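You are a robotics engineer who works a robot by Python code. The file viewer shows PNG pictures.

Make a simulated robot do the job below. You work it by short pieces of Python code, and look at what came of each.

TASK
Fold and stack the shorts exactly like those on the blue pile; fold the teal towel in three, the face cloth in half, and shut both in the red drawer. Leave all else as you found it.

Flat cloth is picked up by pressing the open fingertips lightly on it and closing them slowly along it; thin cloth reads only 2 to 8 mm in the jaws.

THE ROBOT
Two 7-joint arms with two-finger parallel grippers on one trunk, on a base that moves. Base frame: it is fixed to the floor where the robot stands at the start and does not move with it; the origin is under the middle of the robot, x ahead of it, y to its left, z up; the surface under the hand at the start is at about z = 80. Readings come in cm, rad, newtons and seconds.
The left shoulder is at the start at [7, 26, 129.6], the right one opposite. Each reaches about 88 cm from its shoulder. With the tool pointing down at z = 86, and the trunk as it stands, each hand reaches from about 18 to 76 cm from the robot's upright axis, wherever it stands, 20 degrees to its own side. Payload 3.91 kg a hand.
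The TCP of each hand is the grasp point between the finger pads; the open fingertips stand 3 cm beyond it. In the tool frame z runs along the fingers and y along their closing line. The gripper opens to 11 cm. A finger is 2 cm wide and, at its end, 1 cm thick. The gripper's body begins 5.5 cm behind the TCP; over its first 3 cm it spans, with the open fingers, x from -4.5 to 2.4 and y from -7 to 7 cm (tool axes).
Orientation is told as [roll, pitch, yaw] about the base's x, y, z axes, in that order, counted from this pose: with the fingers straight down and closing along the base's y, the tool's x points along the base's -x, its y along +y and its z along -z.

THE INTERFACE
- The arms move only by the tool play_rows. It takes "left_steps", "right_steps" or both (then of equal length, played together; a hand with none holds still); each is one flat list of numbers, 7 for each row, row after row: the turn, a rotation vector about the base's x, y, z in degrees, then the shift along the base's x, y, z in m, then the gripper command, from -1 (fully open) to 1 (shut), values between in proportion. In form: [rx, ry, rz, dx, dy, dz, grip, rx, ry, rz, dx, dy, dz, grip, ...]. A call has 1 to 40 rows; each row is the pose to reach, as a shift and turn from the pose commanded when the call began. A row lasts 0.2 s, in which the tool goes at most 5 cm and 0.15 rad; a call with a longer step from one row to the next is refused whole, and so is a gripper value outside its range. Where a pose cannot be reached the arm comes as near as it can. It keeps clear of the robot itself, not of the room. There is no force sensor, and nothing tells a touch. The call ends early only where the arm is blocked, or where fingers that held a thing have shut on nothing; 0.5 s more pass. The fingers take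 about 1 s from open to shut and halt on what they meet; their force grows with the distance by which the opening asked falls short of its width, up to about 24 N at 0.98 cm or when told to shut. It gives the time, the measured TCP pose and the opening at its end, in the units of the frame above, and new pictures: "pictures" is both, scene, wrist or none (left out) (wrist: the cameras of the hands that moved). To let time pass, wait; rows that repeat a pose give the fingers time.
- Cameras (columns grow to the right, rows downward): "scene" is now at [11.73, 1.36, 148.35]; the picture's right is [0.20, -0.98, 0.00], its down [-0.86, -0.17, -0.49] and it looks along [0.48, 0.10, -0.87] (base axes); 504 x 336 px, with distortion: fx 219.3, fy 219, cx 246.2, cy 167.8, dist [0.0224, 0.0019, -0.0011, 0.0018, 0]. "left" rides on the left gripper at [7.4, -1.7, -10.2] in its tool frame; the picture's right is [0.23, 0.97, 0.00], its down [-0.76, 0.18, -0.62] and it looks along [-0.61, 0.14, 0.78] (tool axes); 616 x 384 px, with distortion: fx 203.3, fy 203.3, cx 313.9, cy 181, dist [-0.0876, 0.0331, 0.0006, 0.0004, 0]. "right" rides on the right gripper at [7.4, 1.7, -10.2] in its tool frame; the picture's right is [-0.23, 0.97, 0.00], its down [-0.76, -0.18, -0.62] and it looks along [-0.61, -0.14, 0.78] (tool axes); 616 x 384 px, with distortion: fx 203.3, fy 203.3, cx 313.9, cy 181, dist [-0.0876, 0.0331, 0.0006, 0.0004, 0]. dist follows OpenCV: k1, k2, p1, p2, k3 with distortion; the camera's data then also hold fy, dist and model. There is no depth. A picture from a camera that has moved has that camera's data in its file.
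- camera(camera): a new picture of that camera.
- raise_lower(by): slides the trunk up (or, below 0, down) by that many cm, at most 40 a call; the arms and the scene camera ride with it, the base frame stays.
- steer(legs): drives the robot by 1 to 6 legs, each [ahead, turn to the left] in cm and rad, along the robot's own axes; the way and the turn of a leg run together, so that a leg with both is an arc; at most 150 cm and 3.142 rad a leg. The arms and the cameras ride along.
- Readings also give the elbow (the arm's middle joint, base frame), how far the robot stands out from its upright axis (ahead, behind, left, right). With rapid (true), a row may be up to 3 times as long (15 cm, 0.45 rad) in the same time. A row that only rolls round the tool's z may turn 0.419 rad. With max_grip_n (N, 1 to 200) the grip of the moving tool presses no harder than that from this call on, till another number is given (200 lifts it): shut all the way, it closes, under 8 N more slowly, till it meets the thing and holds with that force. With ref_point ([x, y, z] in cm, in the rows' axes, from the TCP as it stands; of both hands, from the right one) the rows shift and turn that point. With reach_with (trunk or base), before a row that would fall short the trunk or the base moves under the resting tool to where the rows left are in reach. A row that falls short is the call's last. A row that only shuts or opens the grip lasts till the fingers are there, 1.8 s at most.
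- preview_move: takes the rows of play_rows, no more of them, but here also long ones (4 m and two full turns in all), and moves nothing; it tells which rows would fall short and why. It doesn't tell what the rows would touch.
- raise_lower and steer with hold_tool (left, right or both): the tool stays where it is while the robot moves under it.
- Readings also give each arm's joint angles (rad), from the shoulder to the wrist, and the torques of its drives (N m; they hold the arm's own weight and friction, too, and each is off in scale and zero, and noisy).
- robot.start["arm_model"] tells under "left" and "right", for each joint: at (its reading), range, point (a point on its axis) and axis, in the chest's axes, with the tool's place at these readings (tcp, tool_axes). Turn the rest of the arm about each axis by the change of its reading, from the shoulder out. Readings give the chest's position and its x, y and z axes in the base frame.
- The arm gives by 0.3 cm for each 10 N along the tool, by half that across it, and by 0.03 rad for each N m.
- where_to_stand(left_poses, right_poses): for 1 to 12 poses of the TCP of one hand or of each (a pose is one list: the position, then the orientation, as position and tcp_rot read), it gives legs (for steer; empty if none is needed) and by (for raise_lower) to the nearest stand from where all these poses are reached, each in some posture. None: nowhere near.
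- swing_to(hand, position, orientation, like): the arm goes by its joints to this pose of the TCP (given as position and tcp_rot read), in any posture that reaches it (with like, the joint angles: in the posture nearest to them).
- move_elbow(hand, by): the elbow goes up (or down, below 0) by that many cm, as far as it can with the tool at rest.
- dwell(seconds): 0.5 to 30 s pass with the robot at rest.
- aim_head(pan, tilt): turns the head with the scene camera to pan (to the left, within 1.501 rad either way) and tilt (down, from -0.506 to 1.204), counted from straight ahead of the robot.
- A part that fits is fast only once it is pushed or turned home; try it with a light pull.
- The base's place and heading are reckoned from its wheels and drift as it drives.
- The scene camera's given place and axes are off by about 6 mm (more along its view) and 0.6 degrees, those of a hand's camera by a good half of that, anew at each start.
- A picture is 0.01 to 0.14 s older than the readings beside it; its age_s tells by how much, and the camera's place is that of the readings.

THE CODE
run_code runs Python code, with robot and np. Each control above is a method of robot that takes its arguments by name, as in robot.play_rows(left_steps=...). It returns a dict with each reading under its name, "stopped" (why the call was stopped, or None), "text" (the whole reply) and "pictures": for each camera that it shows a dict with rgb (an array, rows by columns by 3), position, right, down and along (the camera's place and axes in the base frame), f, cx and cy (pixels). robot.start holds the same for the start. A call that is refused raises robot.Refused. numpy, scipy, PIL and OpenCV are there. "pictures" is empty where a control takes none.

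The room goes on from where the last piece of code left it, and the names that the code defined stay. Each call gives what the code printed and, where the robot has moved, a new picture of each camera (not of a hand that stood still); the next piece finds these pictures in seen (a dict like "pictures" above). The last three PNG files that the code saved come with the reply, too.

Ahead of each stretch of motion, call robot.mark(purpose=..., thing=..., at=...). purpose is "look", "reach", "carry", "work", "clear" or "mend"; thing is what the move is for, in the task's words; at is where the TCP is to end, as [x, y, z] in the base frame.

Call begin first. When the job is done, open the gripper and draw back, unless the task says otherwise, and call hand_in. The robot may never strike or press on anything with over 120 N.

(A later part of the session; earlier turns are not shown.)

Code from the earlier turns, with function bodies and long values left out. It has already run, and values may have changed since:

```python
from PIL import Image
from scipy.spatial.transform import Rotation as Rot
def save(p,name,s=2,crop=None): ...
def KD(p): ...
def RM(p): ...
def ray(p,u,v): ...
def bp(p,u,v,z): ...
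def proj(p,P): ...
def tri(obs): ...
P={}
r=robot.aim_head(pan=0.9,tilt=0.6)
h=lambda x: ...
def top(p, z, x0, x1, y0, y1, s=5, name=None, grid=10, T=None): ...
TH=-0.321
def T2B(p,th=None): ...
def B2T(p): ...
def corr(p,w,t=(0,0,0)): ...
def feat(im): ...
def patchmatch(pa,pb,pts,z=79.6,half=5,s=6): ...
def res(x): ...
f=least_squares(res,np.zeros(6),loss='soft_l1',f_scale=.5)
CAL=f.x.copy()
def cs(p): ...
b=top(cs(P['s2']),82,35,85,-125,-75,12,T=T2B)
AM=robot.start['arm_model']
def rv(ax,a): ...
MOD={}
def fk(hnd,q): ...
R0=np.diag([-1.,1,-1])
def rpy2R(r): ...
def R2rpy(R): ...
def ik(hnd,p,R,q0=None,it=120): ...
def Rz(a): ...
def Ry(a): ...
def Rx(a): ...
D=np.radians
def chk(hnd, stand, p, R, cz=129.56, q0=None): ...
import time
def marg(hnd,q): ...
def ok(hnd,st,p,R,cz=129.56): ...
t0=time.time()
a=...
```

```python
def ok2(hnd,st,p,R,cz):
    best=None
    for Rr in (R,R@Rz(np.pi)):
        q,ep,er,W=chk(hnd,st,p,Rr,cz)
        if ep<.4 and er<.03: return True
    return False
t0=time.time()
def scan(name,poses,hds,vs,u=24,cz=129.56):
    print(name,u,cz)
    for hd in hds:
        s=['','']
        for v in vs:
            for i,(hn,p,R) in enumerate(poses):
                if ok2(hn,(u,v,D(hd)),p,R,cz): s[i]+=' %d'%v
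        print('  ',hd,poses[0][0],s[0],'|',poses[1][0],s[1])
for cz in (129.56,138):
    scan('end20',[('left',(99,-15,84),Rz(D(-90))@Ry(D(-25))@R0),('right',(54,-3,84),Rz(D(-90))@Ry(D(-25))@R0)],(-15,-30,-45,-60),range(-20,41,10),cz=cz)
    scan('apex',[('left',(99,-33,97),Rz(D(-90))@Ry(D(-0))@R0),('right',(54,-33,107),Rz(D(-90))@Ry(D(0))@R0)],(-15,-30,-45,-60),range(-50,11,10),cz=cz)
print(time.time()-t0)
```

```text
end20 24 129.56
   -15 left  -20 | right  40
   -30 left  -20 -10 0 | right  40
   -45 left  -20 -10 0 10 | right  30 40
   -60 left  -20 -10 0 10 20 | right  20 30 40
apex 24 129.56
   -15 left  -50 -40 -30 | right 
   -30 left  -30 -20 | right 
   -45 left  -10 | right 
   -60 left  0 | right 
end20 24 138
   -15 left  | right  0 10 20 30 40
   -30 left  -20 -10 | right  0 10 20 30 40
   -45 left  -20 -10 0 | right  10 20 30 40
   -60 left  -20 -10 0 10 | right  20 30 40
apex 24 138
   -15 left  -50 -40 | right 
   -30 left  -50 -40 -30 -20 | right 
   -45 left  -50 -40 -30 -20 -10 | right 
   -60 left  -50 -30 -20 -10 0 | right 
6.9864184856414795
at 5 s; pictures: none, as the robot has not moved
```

```python
from scipy.interpolate import PchipInterpolator
from scipy.spatial.transform import Slerp
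# table frame: base = Rz(FR[2]) @ table + FR[:2]
FR=np.array([0.,0.,TH])
def T2B(p):
    p=np.array(p,float);return p@Rz(FR[2]).T+[FR[0],FR[1],0]
def B2T(p):
    p=np.array(p,float);return (p-[FR[0],FR[1],0])@Rz(FR[2])
def TR(yaw,tilt=0,roll=0):
    # tool orientation in table axes: yaw, then fingers tilted toward the yaw direction
    return Rz(D(yaw))@Ry(D(-tilt))@Rx(D(roll))@R0
ST={};CMD={};GR={'left':11.,'right':11.};LAST=None
def upd(r,sync=()):
    global LAST;LAST=r
    for hn in ('left','right'):
        ST[hn]=(np.array(r[hn+'_position'],float),rpy2R(r[hn+'_tcp_rot']))
        if hn in sync or hn not in CMD: CMD[hn]=(ST[hn][0].copy(),ST[hn][1].copy())
def stand():
    x,y,a=LAST['robot x, y, heading'];p=B2T([x,y,0]);return (p[0],p[1],a-FR[2])
def desc(R):
    Rt=Rz(-FR[2])@R;e=Rot.from_matrix(Rt@R0).as_euler('xyz');return np.round([np.degrees(e[2]),-np.degrees(e[1]),np.degrees(e[0])],1)
def show():
    r=LAST;s=stand()
    print('t',r['t'],'stopped',r['stopped'],'stand',np.round([s[0],s[1],np.degrees(s[2])],1),'chest z',r['chest position'][2])
    for hn in ('left','right'):
        print(' ',hn,B2T(ST[hn][0]),desc(ST[hn][1]),'w',r[hn+'_width'],'err',B2T(ST[hn][0])-B2T(CMD[hn][0]),'q',np.array(r[hn+'_joint angles']),'elb',B2T(r[hn+'_elbow']),'tq',np.array(r[hn+'_joint torques']))
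def cur(hn): return B2T(CMD[hn][0]),Rz(-FR[2])@CMD[hn][1]
def path(hn,wps,n=None,v=4.0,w=0.12,ease=True):
    # wps: list of (pos, R or None, width or None) in table axes -> smooth list of rows
    p,R=cur(hn);Ps=[p];Rs=[R];Gs=[GR[hn]]
    for wp in wps:
        wp=list(wp)+[None]*(3-len(wp))
        Ps.append(Ps[-1] if wp[0] is None else np.array(wp[0],float));Rs.append(Rs[-1] if wp[1] is None else wp[1]);Gs.append(Gs[-1] if wp[2] is None else wp[2])
    Ps=np.array(Ps);d=[max(np.linalg.norm(Ps[i+1]-Ps[i])/v,Rot.from_matrix(Rs[i+1]@Rs[i].T).magnitude()/w,1e-3) for i in range(len(wps))]
    s=np.r_[0,np.cumsum(d)];fp=PchipInterpolator(s,Ps);fr=Slerp(s,Rot.from_matrix(np.array(Rs)))
    N=n or int(np.ceil(s[-1]*(1.15 if ease else 1)))+(1 if ease else 0)
    while True:
        t=np.arange(N+1)/N
        if ease and N>2:
            vv=np.minimum(1,np.minimum((np.arange(N)+.7)/2.2,(N-np.arange(N)-.3)/2.2));t=np.r_[0,np.cumsum(vv)]/vv.sum()
        ss=np.clip(t*s[-1],0,s[-1]);pp=fp(ss);rr=fr(ss)
        if n or (np.linalg.norm(np.diff(pp,axis=0),axis=1).max()<4.9 and (rr[1:]*rr[:-1].inv()).magnitude().max()<.147): break
        N+=1
    return [(pp[i],rr[i].as_matrix(),float(np.interp(ss[i],s,Gs))) for i in range(1,N+1)]
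def flat(hn,rows):
    p0,Rc=CMD[hn];out=[]
    for p,R,g in rows:
        out+=list(np.degrees(Rot.from_matrix(Rz(FR[2])@R@Rc.T).as_rotvec()))+list((T2B(p)-p0)/100)+[float(np.clip(1-2*g/11,-1,1))]
    return [float(x) for x in out]
def play(L=None,R=None,**kw):
    rows={k:v for k,v in (('left',L),('right',R)) if v}
    n=max(len(v) for v in rows.values())
    for k in rows: rows[k]=rows[k]+[rows[k][-1]]*(n-len(rows[k]))
    for i in range(0,n,40):
        r=robot.play_rows(**{k+'_steps':flat(k,v[i:i+40]) for k,v in rows.items()},**kw)
        for k,v in rows.items():
            e=v[min(i+39,n-1)];CMD[k]=(T2B(e[0]),Rz(FR[2])@e[1]);GR[k]=e[2]
        upd(r)
        bad=[k for k in rows if np.linalg.norm(ST[k][0]-CMD[k][0])>1.5 or Rot.from_matrix(ST[k][1]@CMD[k][1].T).magnitude()>.08]
        if r['stopped'] or bad:
            print('!!',bad,r['text']);upd(r,sync=list(rows));break
    return r
def prev(L=None,R=None):
    rows={k:v for k,v in (('left',L),('right',R)) if v}
    n=max(len(v) for v in rows.values())
    for k in rows: rows[k]=rows[k]+[rows[k][-1]]*(n-len(rows[k]))
    idx=np.unique(np.linspace(0,n-1,min(n,40)).round().astype(int))
    r=robot.preview_move(**{k+'_steps':flat(k,[v[i] for i in idx]) for k,v in rows.items()});return r['text']
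def both(wl,wr,**kw):
    n=max(len(path('left',wl,**kw)),len(path('right',wr,**kw)));return path('left',wl,n=n,**kw),path('right',wr,n=n,**kw)
def mark(pu,th,at): robot.mark(purpose=pu,thing=th,at=[float(x) for x in T2B(at)])
upd(r)
hd=np.degrees(-TH)
L,R=both([(B2T([43.5,13,90]),TR(hd,8)),(B2T([42,24,95]),TR(hd,25))],[(B2T([35,-16,88]),TR(hd,10)),(B2T([35,-25,94]),TR(hd,35))])
print(prev(L,R))
mark('reach','shorts',(54,-63.5,94))
play(L,R);show()
```

```text
left hand would fall short: row 1, 2, 3, 4, 5, 6, 7 (row 1: joint 6 at its end (1 is at the shoulder); short by 0.5 cm and 0.0 rad; another posture of the arm reaches the last pose; with reach_with the robot looks for a place from which the rows are in reach)
right hand would fall short: row 5, 6, 7 (row 5: joint 4 at its end (1 is at the shoulder); short by 0.3 cm and 0.017 rad; the last pose is in reach with the trunk moved by 5.0 cm; with reach_with the robot looks for a place from which the rows are in reach)
!! ['left', 'right'] t: 5.9
left_position: [44.1, 11.93, 84.82]
left_tcp_rot: [0.003, -0.017, 0.002]
left_width: 11.0
left_joint angles: [0.185, -0.052, -0.382, 1.834, 0.026, -2.011, 0.365]
left_joint torques: [8.43, -3.2, 1.14, 8.31, -0.08, 0.13, 0.12]
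left_elbow: [16.8, 22.9, 93.0]
left hand out of reach, approached as far as the arm can: row 1 (row 1: joint 6 at its end (1 is at the shoulder); short by 0.5 cm and 0.0 rad)
right_position: [35.32, -15.41, 84.0]
right_tcp_rot: [-0.002, -0.04, 0.0]
right_width: 11.0
right_joint angles: [-0.056, 0.038, -0.379, 2.112, -0.005, -2.009, 0.384]
right_joint torques: [9.59, -2.51, 0.26, 6.1, -0.06, -0.08, -0.07]
right_elbow: [7.7, -26.3, 91.6]
left joints allow a turn about the tool's z of: [0.0, -2.618]
right joints allow a turn about the tool's z of: [2.618, 0.0]
trunk travel left (down, up): [-80.6, 13.4]
robot x, y, heading: [0.27, 0.09, -0.001]
stands out: [49.0, 28.0, 32.0, 33.0]
chest position: [0.01, -0.02, 129.56]
chest axes: [[1.0, 0.0, -0.0001], [0.0, 1.0, 0.0002], [0.0001, -0.0002, 1.0]]
head pan, tilt: [0.902, 0.602]
t 5.9 stopped None stand [ 0.2  0.2 18.3] chest z 129.56
  left [38.08 25.23 84.82] [18.5  1.   0.2] w 11.0 err [0. 0. 0.] q [ 0.18 -0.05 -0.38  1.83  0.03 -2.01  0.36] elb [ 8.72 27.03 93.  ] tq [ 8.43 -3.2   1.14  8.31 -0.08  0.13  0.12]
  right [38.38 -3.48 84.  ] [18.4  2.3 -0.1] w 11.0 err [0. 0. 0.] q [-0.06  0.04 -0.38  2.11 -0.01 -2.01  0.38] elb [ 15.6  -22.53  91.6 ] tq [ 9.59 -2.51  0.26  6.1  -0.06 -0.08 -0.07]
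at 6 s; pictures: scene, right, left
```

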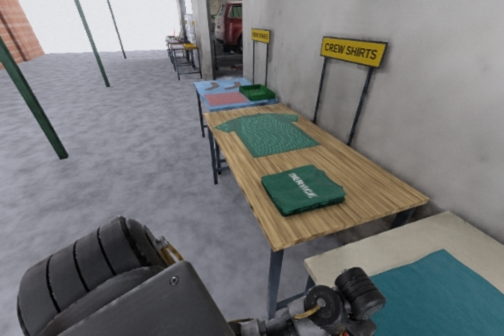

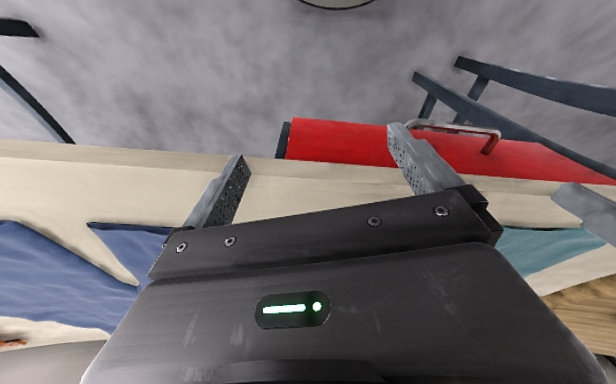

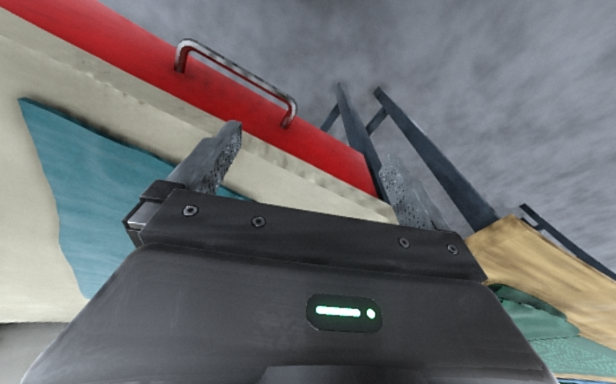

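```python
def go(L=None,R=None,**kw):
    t=prev(L,R)
    if 'short' in t: print('NOT PLAYED:',t);return None
    r=play(L,R,**kw);show();return r
def lift(by,**kw):
    r=robot.raise_lower(by=by,**kw);upd(r,sync=[k for k in ('left','right') if kw.get('hold_tool') not in (k,'both')]);show();return r
def drive(legs,**kw):
    r=robot.steer(legs=[[float(a),float(b)] for a,b in legs],**kw);upd(r,sync=[k for k in ('left','right') if kw.get('hold_tool') not in (k,'both')]);show()
    if r['stopped']: print(r['text'])
    return r
def head(pan,tilt,name=None):
    r=robot.aim_head(pan=pan,tilt=tilt);upd(r);p=cs(r['pictures']['scene'])
    if name: P[name]=p
    return p
def legs_to(u,v,hd,back=False):
    # one turn on the spot, then one arc that ends on the heading
    s=stand();d=np.array([u-s[0],v-s[1]]);a=np.arctan2(d[1],d[0])+(np.pi if back else 0);wr=lambda x:(x+np.pi)%(2*np.pi)-np.pi
    half=wr(D(hd)-a);L=np.linalg.norm(d)*(1 if abs(half)<1e-4 else half/np.sin(half))
    return [[0,wr(a-half-s[2])],[-L if back else L,2*half]]
mark('reach','shorts',(54,-63.5,94))
lift(9)
lg=legs_to(24,-35,-47);print(lg)
r=drive(lg)
p=head(-0.1,0.95,'s4');save(p,'a.png',2)
top(p,79.8,35,120,-125,-5,9,'b.png',T=T2B)
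```

```text
t 7.6 stopped None stand [ 0.2  0.2 18.3] chest z 138.59
  left [38.12 25.29 93.73] [18.5  0.9  0.2] w 11.0 err [0. 0. 0.] q [ 0.18 -0.06 -0.36  1.83 -0.01 -2.01  0.38] elb [  8.65  26.59 102.  ] tq [ 8.67 -3.56  1.04  8.85 -0.11  0.22  0.08]
  right [38.43 -3.48 92.91] [18.5  2.2 -0.1] w 11.0 err [0. 0. 0.] q [-0.06  0.04 -0.38  2.11 -0.01 -2.    0.38] elb [ 15.6  -22.53 100.6 ] tq [ 9.77 -3.22  0.09  6.13 -0.01 -0.1  -0.04]
[[0, np.float64(-1.4525374880371136)], [np.float64(42.62393055125783), np.float64(0.3122327395997786)]]
t 14.2 stopped None stand [ 20.7 -35.3 -49.7] chest z 138.59
  left [ 58.58 -61.06  93.75] [-49.8   0.9   0.2] w 11.0 err [0. 0. 0.] q [ 0.18 -0.06 -0.36  1.84 -0.01 -2.01  0.38] elb [ 48.86 -33.18 102.  ] tq [ 8.6  -2.94  1.46  8.   -0.14  0.19  0.09]
  right [ 32.02 -72.04  92.92] [-49.8   2.2  -0.1] w 11.0 err [0. 0. 0.] q [-0.06  0.04 -0.38  2.11 -0.01 -2.01  0.38] elb [  5.87 -57.91 100.6 ] tq [ 9.41 -2.5   0.06  5.83  0.01 -0.11 -0.04]
at 16 s; pictures: scene, right, left, a.png, b.png
```

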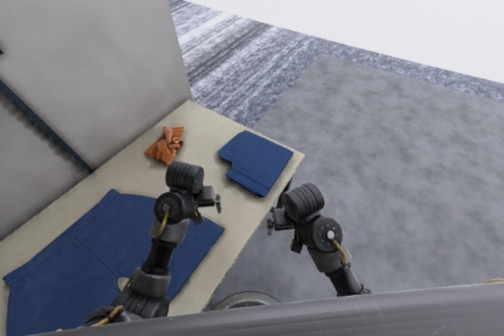

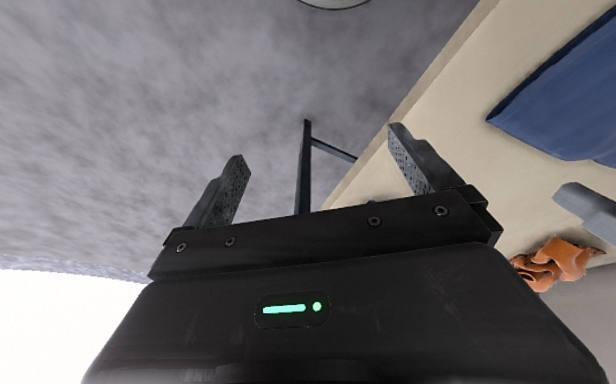

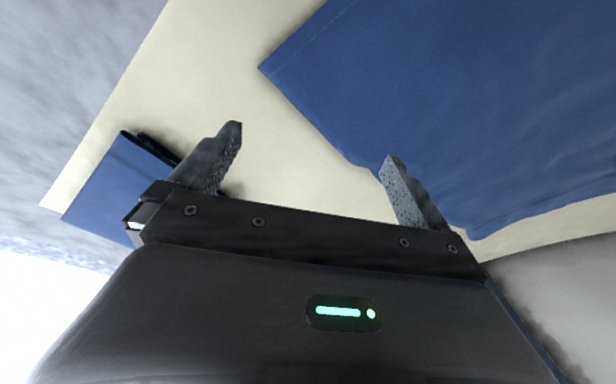

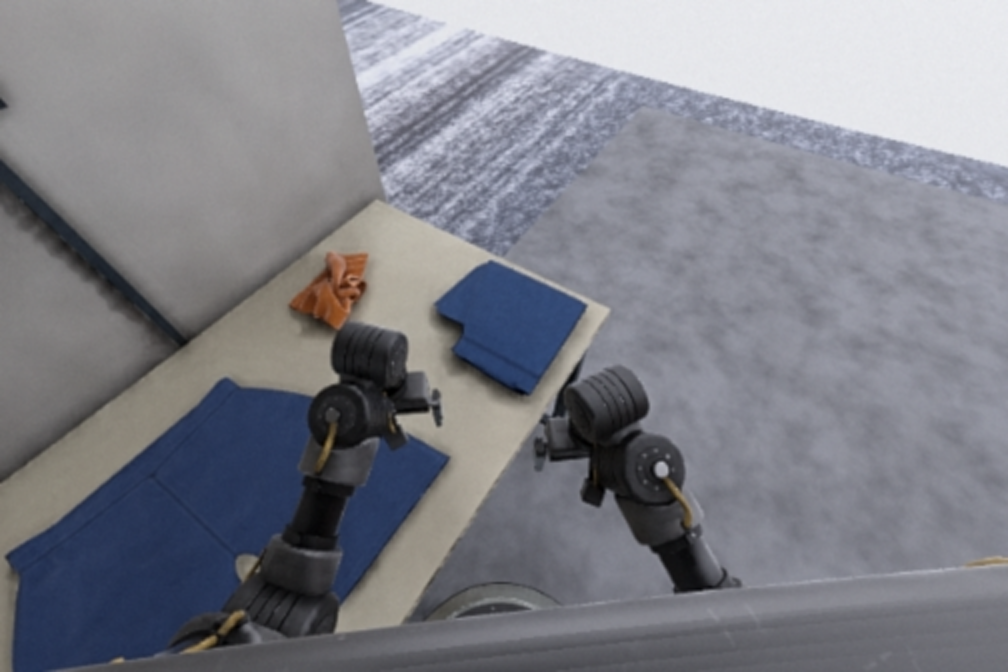

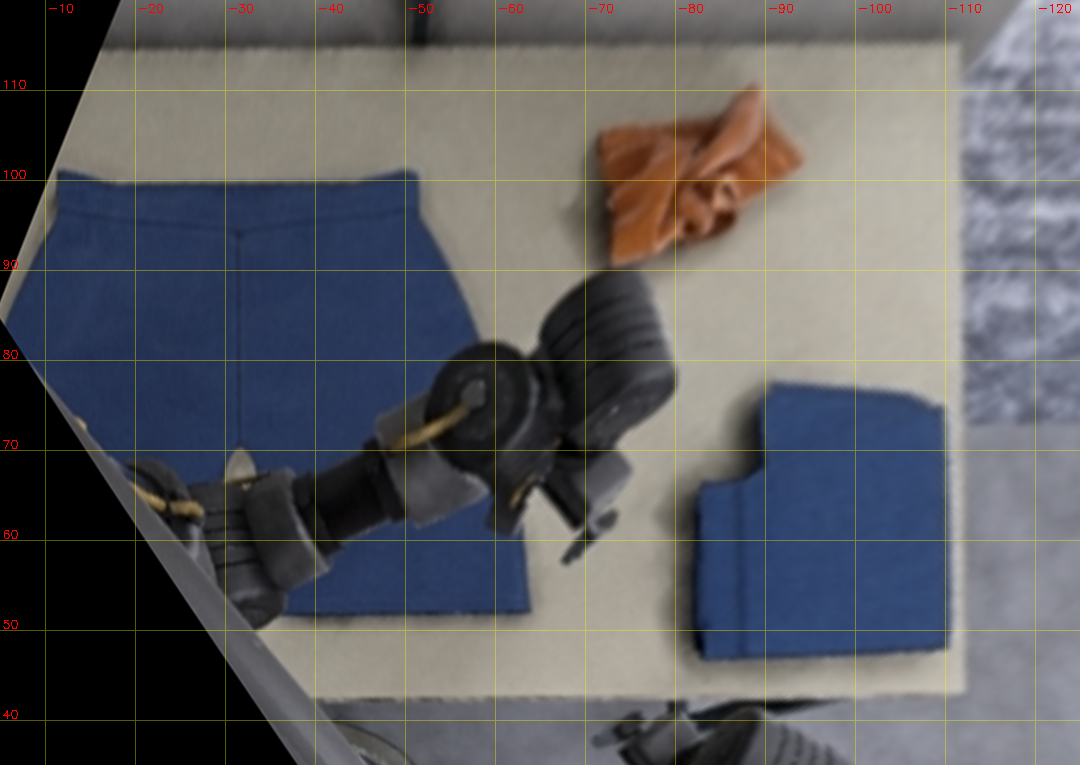

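```python
def cam(c,n=1):
    ps=[robot.camera(camera=c)['pictures'][c] for i in range(n)];p=dict(ps[-1])
    p['rgb']=np.mean([q['rgb'].astype(np.float32) for q in ps],0).round().astype(np.uint8)
    return cs(p) if c=='scene' else p
def gam(im,g=.6): return (255*(im/255.)**g).astype(np.uint8)
P['l4']=cam('left',4);P['r4']=cam('right',2);P['s4']=cam('scene',6)
save(gam(P['l4']['rgb']),'a.png',6,(30,100,230,260))
save(gam(P['s4']['rgb']),'b.png',10,(205,120,310,205))
save(gam(P['r4']['rgb']),'c.png',5,(456,0,616,200))
```

```text
at 16 s; pictures: a.png, b.png, c.png
```

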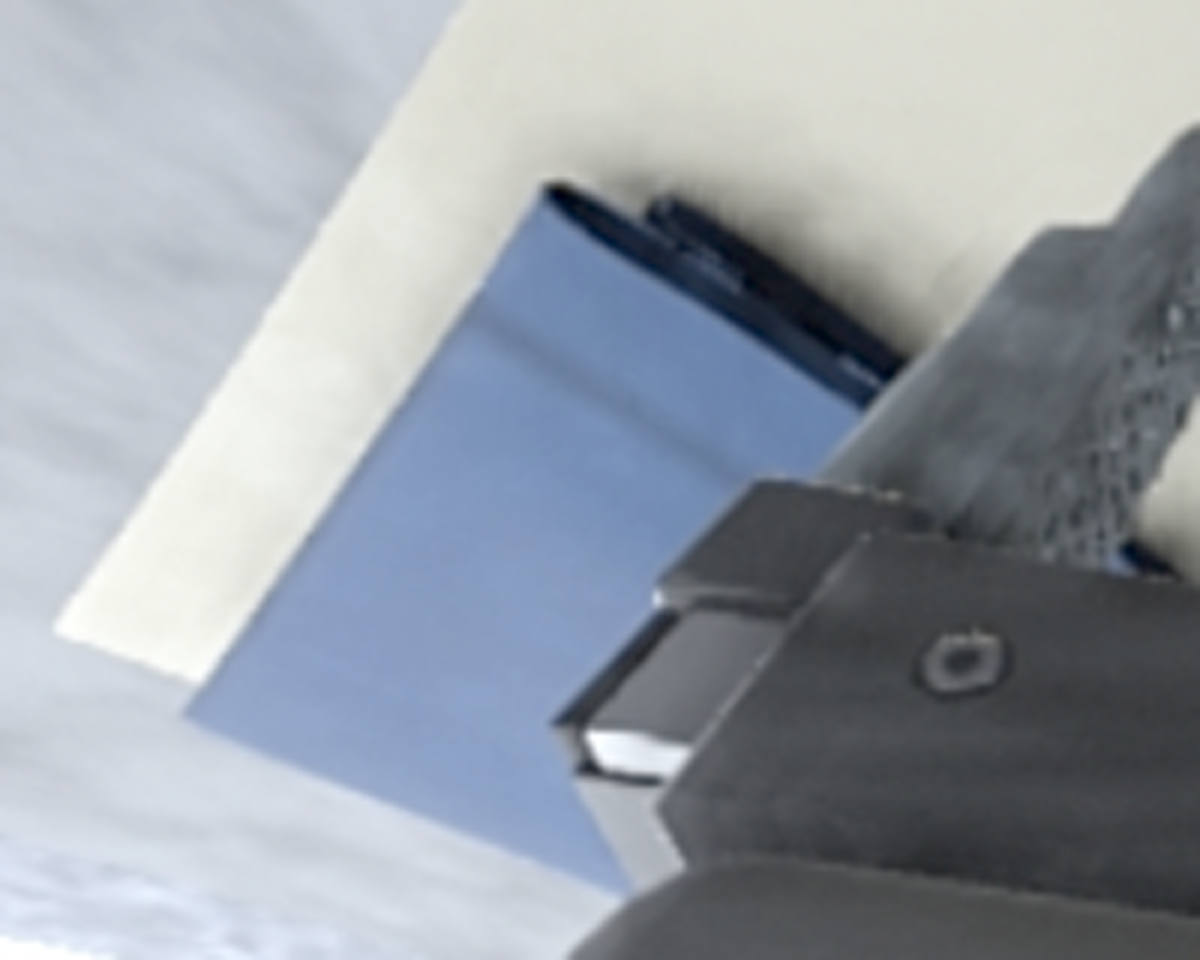

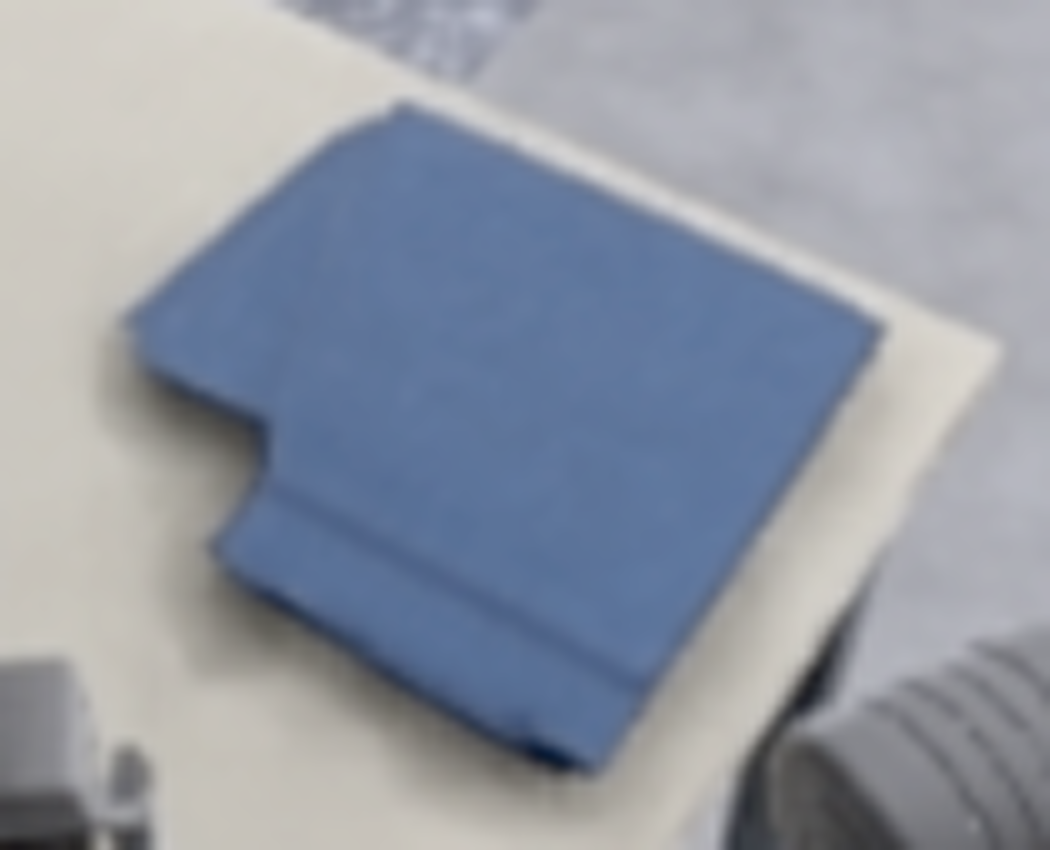

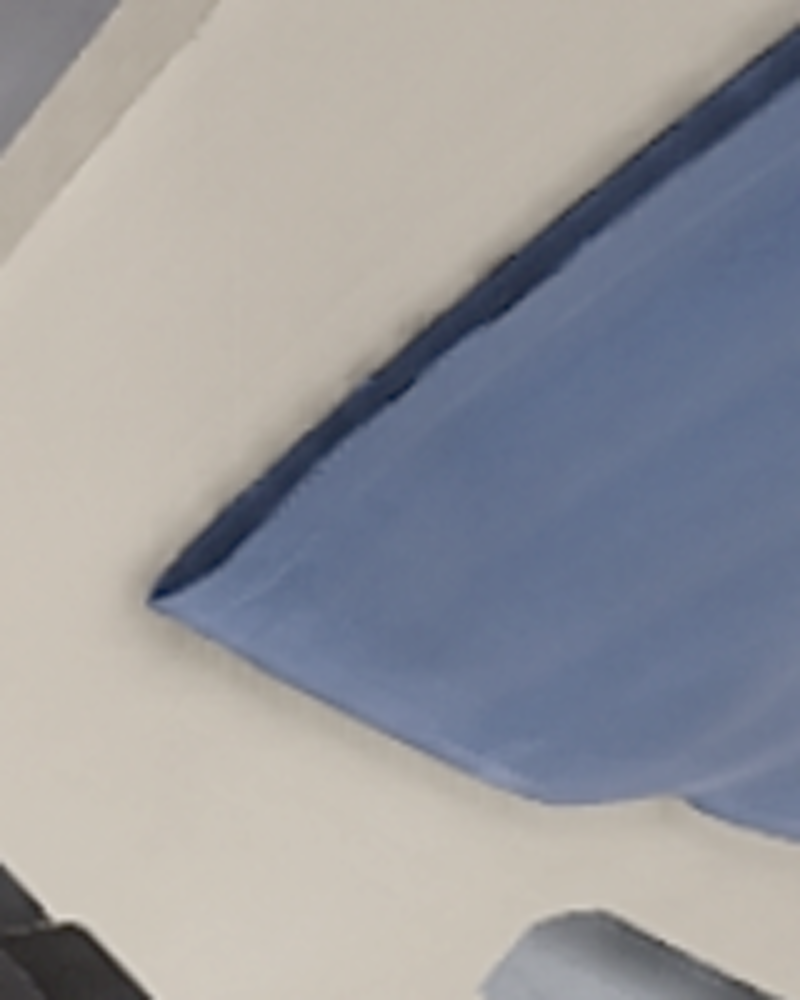

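```python
def z2(x,y,x0,y0,s): return (x0+(x+.5)/s-.5,y0+(y+.5)/s-.5)
def T(obs):
    X,e=tri(obs);print(B2T(X),e);return B2T(X)
print('table corner');T([(P['l4'],*z2(55,630,30,100,6)),(P['s4'],*z2(1005,345,205,120,10))])
print('hem corner');T([(P['l4'],257.3,68),(P['r4'],*z2(147,600,456,0,5)),(P['s4'],224,228.3)])
T([(P['l4'],257.3,68),(P['r4'],*z2(147,600,456,0,5))])
print('pile near right');T([(P['l4'],*z2(185,715,30,100,6)),(P['s4'],*z2(888,325,205,120,10))])
print('pile near left');T([(P['l4'],*z2(545,190,30,100,6)),(P['s4'],*z2(597,775,205,120,10))])
g=P['s4']['rgb'].astype(np.float32)[120:205,205:310].mean(2)
m=np.median(g[35:50,40:65]);save(np.clip((g-m)*14+128,0,255).astype(np.uint8),'a.png',10)
a=top(P['l4'],80,35,85,-85,-35,12,T=T2B,grid=5);b=top(P['r4'],80,35,85,-85,-35,12,T=T2B,grid=5);Image.fromarray(np.hstack([a,b])).save('b.png')
```

```text
table corner
[  43.08 -112.91   79.06] [array([0.1, 0.1]), array([0., 0.])]
hem corner
[ 52.04 -63.83  79.67] [array([0.2, 0.6]), array([0.3, 0.1]), array([0.2, 0.2])]
[ 51.99 -63.82  79.67] [array([-0.1,  0.2]), array([ 0.1, -0.2])]
pile near right
[  47.24 -108.46   82.02] [array([0.4, 0.6]), array([0.2, 0.2])]
pile near left
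[ 46.27 -82.26  81.43] [array([0.1, 0.3]), array([0. , 0.1])]
at 16 s; pictures: a.png, b.png
```

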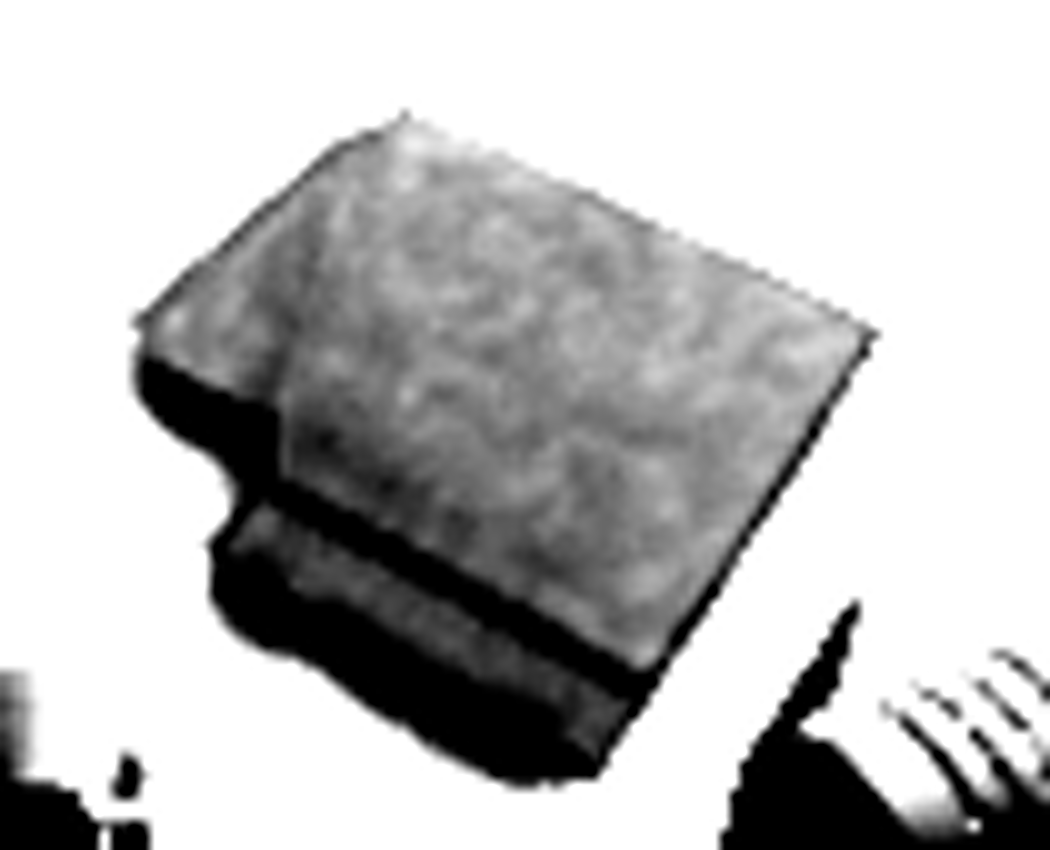

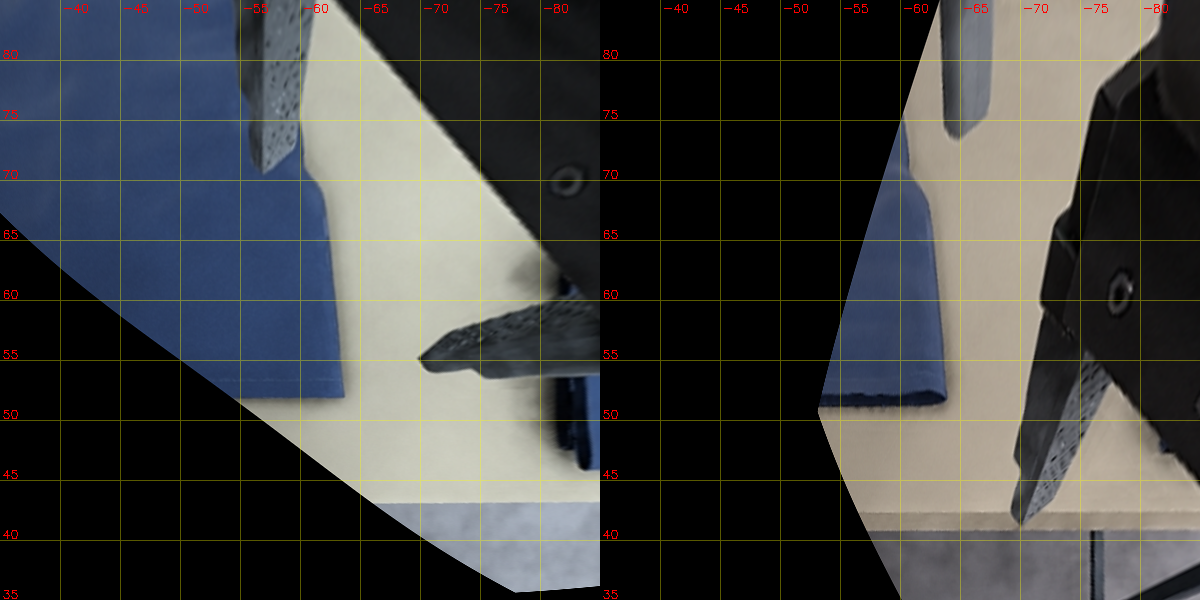

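```python
ZT=79.25
R=path('right',[((39,-88,88),TR(-32,42))])
mark('look','blue pile',(39,-88,88))
r=go(R=R)
if r:
    P['r5']=cam('right',4);save(gam(P['r5']['rgb'])[::-1,::-1],'a.png',2)
```

```text
t 18.2 stopped None stand [ 20.7 -35.2 -49.7] chest z 138.63
  left [ 58.53 -60.95  93.8 ] [-49.7   1.    0.2] w 11.0 err [-0.05  0.11  0.05] q [ 0.18 -0.06 -0.36  1.83 -0.01 -2.01  0.38] elb [ 48.83 -33.08 102.1 ] tq [ 8.2  -3.3   1.17  8.15 -0.08  0.26  0.15]
  right [ 38.95 -87.91  88.04] [-32.1  42.1   0.1] w 11.0 err [-0.05  0.09  0.04] q [-0.02 -0.13  0.18  1.74 -0.44 -1.   -0.09] elb [ 10.39 -56.3  101.  ] tq [11.9  -1.4  -1.21  6.54 -0.05  0.9  -0.06]
at 18 s; pictures: scene, right, a.png
```

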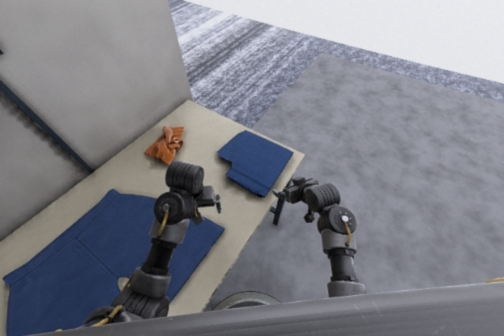

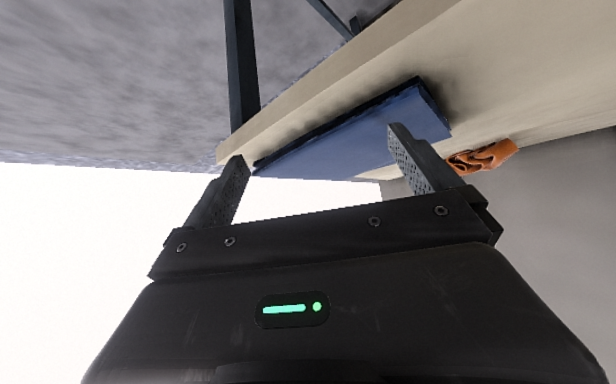

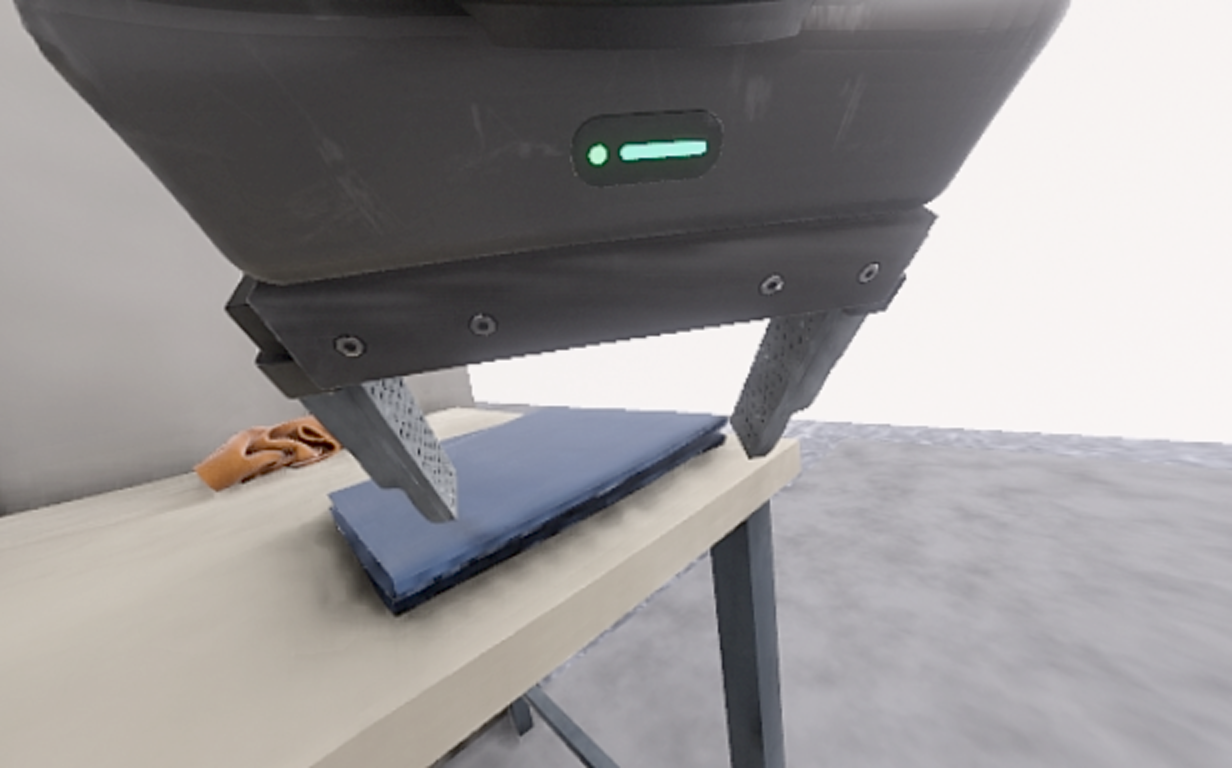

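```python
P['r5']=cam('right',10)
save(gam(P['r5']['rgb'],.45)[::-1,::-1],'a.png',6,(155,190,375,315))
top(P['r5'],82,40,85,-115,-75,20,'b.png',T=T2B,grid=5)
```

```text
at 18 s; pictures: a.png, b.png
```

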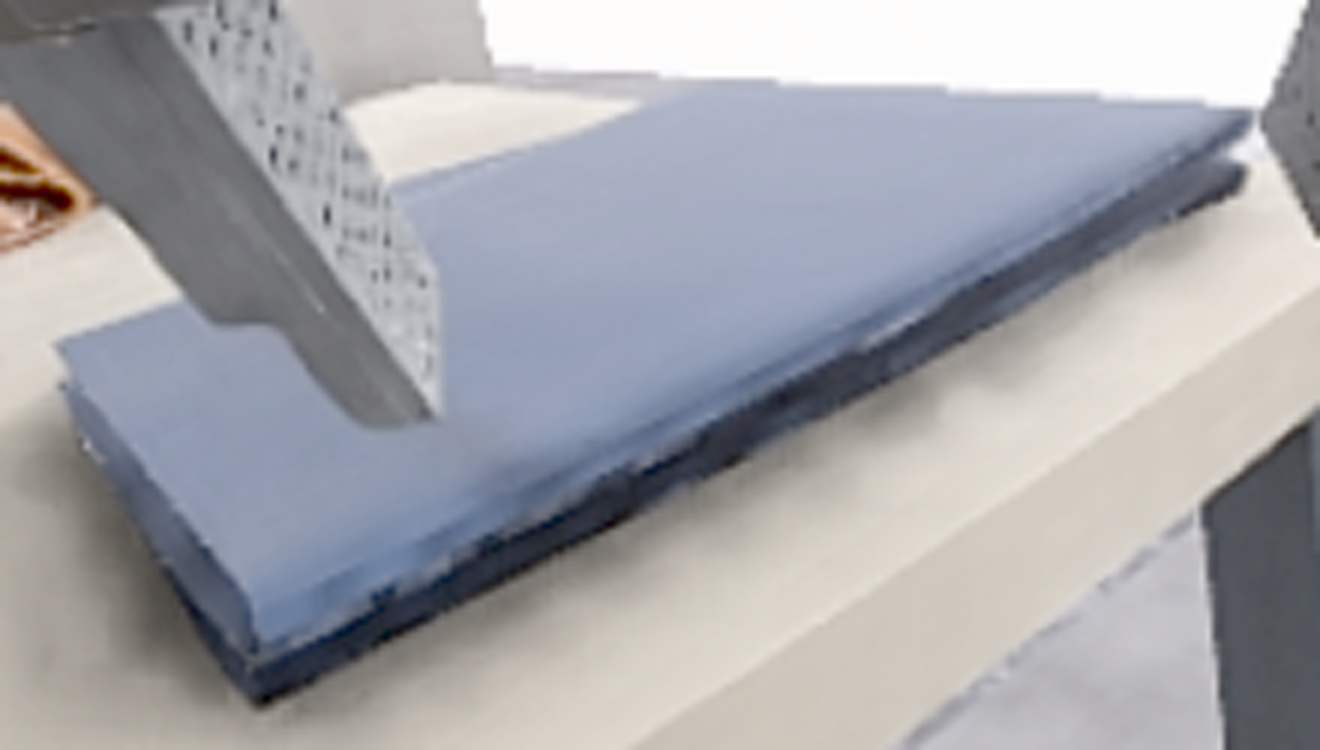

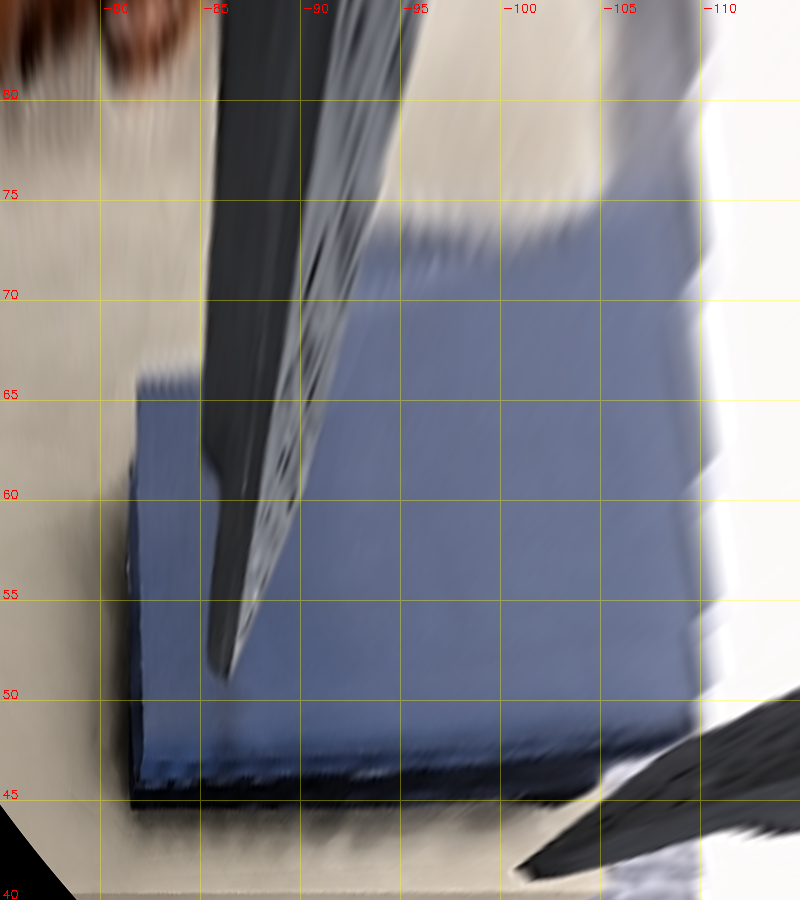

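```python
def TU(tilt=0,roll=0,yaw=0):
    # closing along v; fingers tilted toward +u; then rolled about u (roll>0: fingertips toward +v)
    return Rx(D(roll))@Rz(D(yaw))@Ry(D(-tilt))@R0
def okm(hn,st,p,R,cz):
    q,ep,er,W=chk(hn,st,p,R,cz)
    return ep<.3 and er<.02,q,W
t0=time.time()
for cz in (130,138.6):
  for hd in (-50,-70,-85,-100):
    print('cz',cz,'hd',hd)
    for name,pl,pr,vs in [('start',((98.5,-51.5,82),TU(25)),((54.5,-63,81.7),TU(35)),range(-45,-4,5)),('apex',((98.5,-32,98),TU(35,-15)),((54.5,-32,108),TU(50,-15)),range(-35,21,5)),('end',((98.5,-12.5,84),TU(25,-30)),((54.5,-1,84),TU(35,-30)),range(-10,41,5))]:
        a=[v for v in vs if okm('left',(22,v,D(hd)),*pl,cz)[0]];b=[v for v in vs if okm('right',(22,v,D(hd)),*pr,cz)[0]]
        print('   ',name,'L',a,'R',b)
print(time.time()-t0)
```

```text
cz 130 hd -50
    start L [-45, -40, -35, -30, -25, -20] R [-45, -40, -35, -30, -25, -20, -15, -10, -5]
    apex L [-35, -30, -25, -20, -15, -10, -5, 0, 5, 10] R [-25, -20, -15, -10, -5, 0, 5, 10, 15, 20]
    end L [-10, -5, 0, 5, 10, 15, 20, 25] R [5, 10, 15, 20, 25, 30, 35, 40]
cz 130 hd -70
    start L [-45, -40, -35, -30, -25, -20, -15, -10] R [-45, -40, -35, -30, -25, -20, -15, -10, -5]
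    apex L [-35, -30, -25, -20, -15, -10, -5, 0, 5, 10, 15, 20] R [-20, -15, -10, -5]
    end L [-10, -5, 0, 5, 10, 15, 20, 25, 30, 35] R [15, 20, 25, 30, 35, 40]
cz 130 hd -85
    start L [-45, -40, -35, -30, -25, -20, -15, -10, -5] R [-45, -40, -35, -30]
    apex L [-35, -30, -25, -20, -15, -10, -5, 0, 5, 10, 15, 20] R [-5, 0, 5, 10, 15, 20]
    end L [-10, -5, 0, 5, 10, 15, 20, 25, 30, 35, 40] R [20, 25, 30, 35, 40]
cz 130 hd -100
    start L [-45, -40, -35, -30, -25, -20, -15, -10, -5] R []
    apex L [-35, -30, -25, -20, -15, -10, -5, 0, 5, 10, 15, 20] R []
    end L [-10, -5, 0, 5, 10, 15, 20, 25, 30, 35, 40] R []
cz 138.6 hd -50
    start L [-45, -40, -35, -30] R [-45, -40, -35, -30, -25, -20, -15, -10, -5]
    apex L [-35, -30, -25, -20, -15, -10, -5, 0, 5, 10] R [-30, -25, -20, -15, -10, -5, 0, 5, 10]
    end L [-10, -5, 0, 5, 10, 15, 20] R [10, 15, 20, 25, 30, 35, 40]
cz 138.6 hd -70
    start L [-45, -40, -35, -30, -25, -20, -15] R [-45, -40, -35, -30, -25, -20, -15]
    apex L [-35, -30, -25, -20, -15, -10, -5, 0, 5, 10, 15, 20] R [-20, -15, -10, -5, 0, 5, 10, 15, 20]
    end L [-10, -5, 0, 5, 10, 15, 20, 25, 30] R [15, 20, 25, 30, 35, 40]
cz 138.6 hd -85
    start L [-45, -40, -35, -30, -25, -20, -15, -10] R [-45, -40]
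    apex L [-35, -30, -25, -20, -15, -10, -5, 0, 5, 10, 15, 20] R [-20, -15, -10, -5, 0, 5, 10, 15, 20]
    end L [-10, -5, 0, 5, 10, 15, 20, 25, 30, 35] R [20, 25, 30, 35]
cz 138.6 hd -100
    start L [-45, -40, -35, -30, -25, -20, -15, -10, -5] R []
    apex L [-35, -20, -15, -10, -5, 0, 5, 10, 15, 20] R [-30]
    end L [-10, -5, 5, 10, 15, 20, 25, 30, 35, 40] R []
4.732361316680908
at 18 s; pictures: none, as the robot has not moved
```

```python
def segd(a,b,c,d):
    t=np.linspace(0,1,9)[:,None];A=a+(b-a)*t;B=c+(d-c)*t
    return np.linalg.norm(A[:,None]-B[None],axis=2).min()
def caps(W,p,R):
    ax=R[:,2]
    return [(W[1],W[3],6.),(W[3],W[5],5.),(W[5]-ax*5,np.array(p)-ax*8,5.5),(np.array(p)-ax*8,np.array(p),3)]
def clr(WL,pl,WR,pr): return min(segd(a,b,c,d)-r1-r2 for a,b,r1 in caps(WL,*pl) for c,d,r2 in caps(WR,*pr))
PH=[('start',((98,-51.5,81.9),TU(30,0,-10)),((54.5,-63,82),TU(20))),('apex',((98,-32,98),TU(35,-10)),((54.5,-32,107),TU(55,-10))),('end',((98,-12.5,84),TU(25,-25)),((54.5,-1,84),TU(30,-20)))]
t0=time.time()
for cz in (128,134):
 for u in (22,27):
  for hd in (-10,-25,-40,-55):
    o=[]
    for v in range(-25,6,5):
        s=''
        for name,pl,pr in PH:
            a,q,WL=okm('left',(u,v,D(hd)),*pl,cz);b,q2,WR=okm('right',(u,v,D(hd)),*pr,cz)
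            s+=('L' if a else '-')+('R' if b else '-')+('%d'%clr(WL,pl,WR,pr) if a and b else '')+','
        o.append('%d:%s'%(v,s))
    print(cz,u,hd,' '.join(o))
print(time.time()-t0)
```

```text
128 22 -10 -25:-R,L-,L-, -20:-R,L-,L-, -15:-R,L-,L-, -10:-R,--,L-, -5:-R,--,L-, 0:-R,--,--, 5:-R,--,--,
128 22 -25 -25:-R,L-,L-, -20:-R,L-,L-, -15:-R,L-,L-, -10:-R,L-,L-, -5:-R,L-,LR0, 0:-R,--,LR1, 5:-R,--,LR4,
128 22 -40 -25:LR27,L-,L-, -20:-R,LR13,L-, -15:-R,LR16,L-, -10:-R,LR19,L-, -5:-R,LR19,L-, 0:-R,LR20,LR0, 5:-R,LR20,LR0,
128 22 -55 -25:LR26,LR5,L-, -20:LR27,LR9,L-, -15:LR28,LR13,L-, -10:-R,LR17,L-, -5:-R,LR20,L-, 0:-R,LR21,L-, 5:--,LR21,LR0,
128 27 -10 -25:-R,L-,L-, -20:-R,L-,L-, -15:-R,L-,L-, -10:-R,L-,L-, -5:-R,--,L-, 0:-R,--,L-, 5:-R,--,L-,
128 27 -25 -25:-R,L-,L-, -20:-R,L-,L-, -15:-R,L-,L-, -10:-R,L-,L-, -5:-R,L-,L-, 0:-R,L-,L-, 5:-R,--,L-,
128 27 -40 -25:LR28,L-,L-, -20:LR28,LR15,L-, -15:-R,L-,L-, -10:-R,L-,L-, -5:-R,L-,LR0, 0:-R,L-,LR-1, 5:-R,L-,LR0,
128 27 -55 -25:LR28,LR8,L-, -20:LR28,LR12,L-, -15:LR28,LR16,L-, -10:LR28,LR20,L-, -5:-R,LR22,L-, 0:-R,LR23,LR2, 5:-R,LR23,LR-1,
134 22 -10 -25:-R,L-,L-, -20:-R,L-,L-, -15:-R,L-,L-, -10:-R,--,LR9, -5:-R,--,-R, 0:-R,--,-R, 5:-R,--,-R,
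134 22 -25 -25:-R,L-,L-, -20:-R,LR14,L-, -15:-R,LR16,L-, -10:-R,L-,L-, -5:-R,L-,LR4, 0:-R,--,LR5, 5:-R,--,LR10,
134 22 -40 -25:-R,LR9,L-, -20:-R,LR13,L-, -15:-R,LR17,L-, -10:-R,LR18,L-, -5:-R,LR19,L-, 0:-R,LR19,LR2, 5:-R,LR20,LR4,
134 22 -55 -25:LR26,LR5,L-, -20:LR27,LR10,L-, -15:-R,LR14,L-, -10:-R,LR18,L-, -5:-R,LR20,L-, 0:--,L-,L-, 5:--,L-,LR2,
134 27 -10 -25:-R,L-,L-, -20:-R,L-,L-, -15:-R,L-,L-, -10:-R,L-,LR4, -5:-R,--,LR5, 0:-R,--,LR10, 5:-R,--,-R,
134 27 -25 -25:-R,L-,L-, -20:-R,L-,L-, -15:-R,L-,L-, -10:-R,L-,L-, -5:-R,L-,LR2, 0:-R,L-,LR4, 5:-R,--,LR7,
134 27 -40 -25:LR28,L-,L-, -20:-R,LR16,L-, -15:-R,LR20,L-, -10:-R,LR21,L-, -5:-R,LR21,L-, 0:-R,LR22,LR1, 5:-R,LR22,LR3,
134 27 -55 -25:LR28,LR8,L-, -20:LR28,LR13,L-, -15:LR28,LR17,L-, -10:-R,LR21,L-, -5:-R,LR22,L-, 0:-R,LR23,LR4, 5:--,LR23,LR1,
6.984864950180054
at 18 s; pictures: none, as the robot has not moved
```

```python
s=stand()
def R2T(p,s=None):
    s=s or stand();return Rz(s[2])@np.array(p,float)+[s[0],s[1],0]
hd=np.degrees(s[2])
for nm,via,tgt,Rr in [('front',(30,-8,88),(2,0,88),TR(hd,0)),('side',(15,-35,86),(0,-2,86),TR(hd,0)),('side2',(0,-35,86),(-12,-4,86),TR(hd,-10)),('diag',(25,-25,86),(2,-2,86),TR(hd,0))]:
    rows=path('right',[(R2T(via),Rr),(R2T(tgt),Rr)],n=40,ease=False)
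    t=prev(R=rows);print(nm,t)
    import re
    m=re.search(r'\(row (\d+)',t)
    if m: print('   at',Rz(-s[2])@(rows[int(m.group(1))-1][0]-[s[0],s[1],0]))
```

```text
front right hand would fall short: row 39, 40 (row 39: the arm would meet the robot's body; short by 0.5 cm and 0.0 rad; no clear posture reaches the last pose from here; it does with the base -10.0 cm ahead and 0.0 to the left; it does with the tool turned by [0.244, 0.105, 0.0] rad about the base axes; with reach_with the robot looks for a place from which the rows are in reach)
   at [ 3.42 -0.25 88.  ]
side right hand would fall short: row 36, 37, 38, 39, 40 (row 36: the arm would meet the robot's body; short by 0.4 cm and 0.0 rad; no clear posture reaches the last pose from here; it does with the base -10.0 cm ahead and 0.0 to the left; it does with the tool turned by [0.489, 0.192, 0.0] rad about the base axes; with reach_with the robot looks for a place from which the rows are in reach)
   at [  1.92 -12.49  86.  ]
side2 right hand would fall short: row 36, 37, 38, 39, 40 (row 36: the arm would meet the robot's body; short by 2.5 cm and 0.0 rad; no clear posture reaches the last pose from here; it does with the base 20.0 cm ahead and 0.0 to the left; with reach_with the robot looks for a place from which the rows are in reach)
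   at [-10.21 -15.16  86.  ]
diag right hand would fall short: row 22, 23, 24, 25, 26, 27, 28, 29, 30, 31, 32, 33, 34, 35, 36, 37, 38, 39, 40 (row 22: joint 5, 7 at its end (1 is at the shoulder); short by 1.4 cm and 0.0 rad; no clear posture reaches the last pose from here; it does with the base -10.0 cm ahead and 0.0 to the left; it does with the tool turned by [0.105, 0.244, 0.0] rad about the base axes; with reach_with the robot looks for a place from which the rows are in reach)
   at [ 21.62 -22.12  86.  ]
at 18 s; pictures: scene
```

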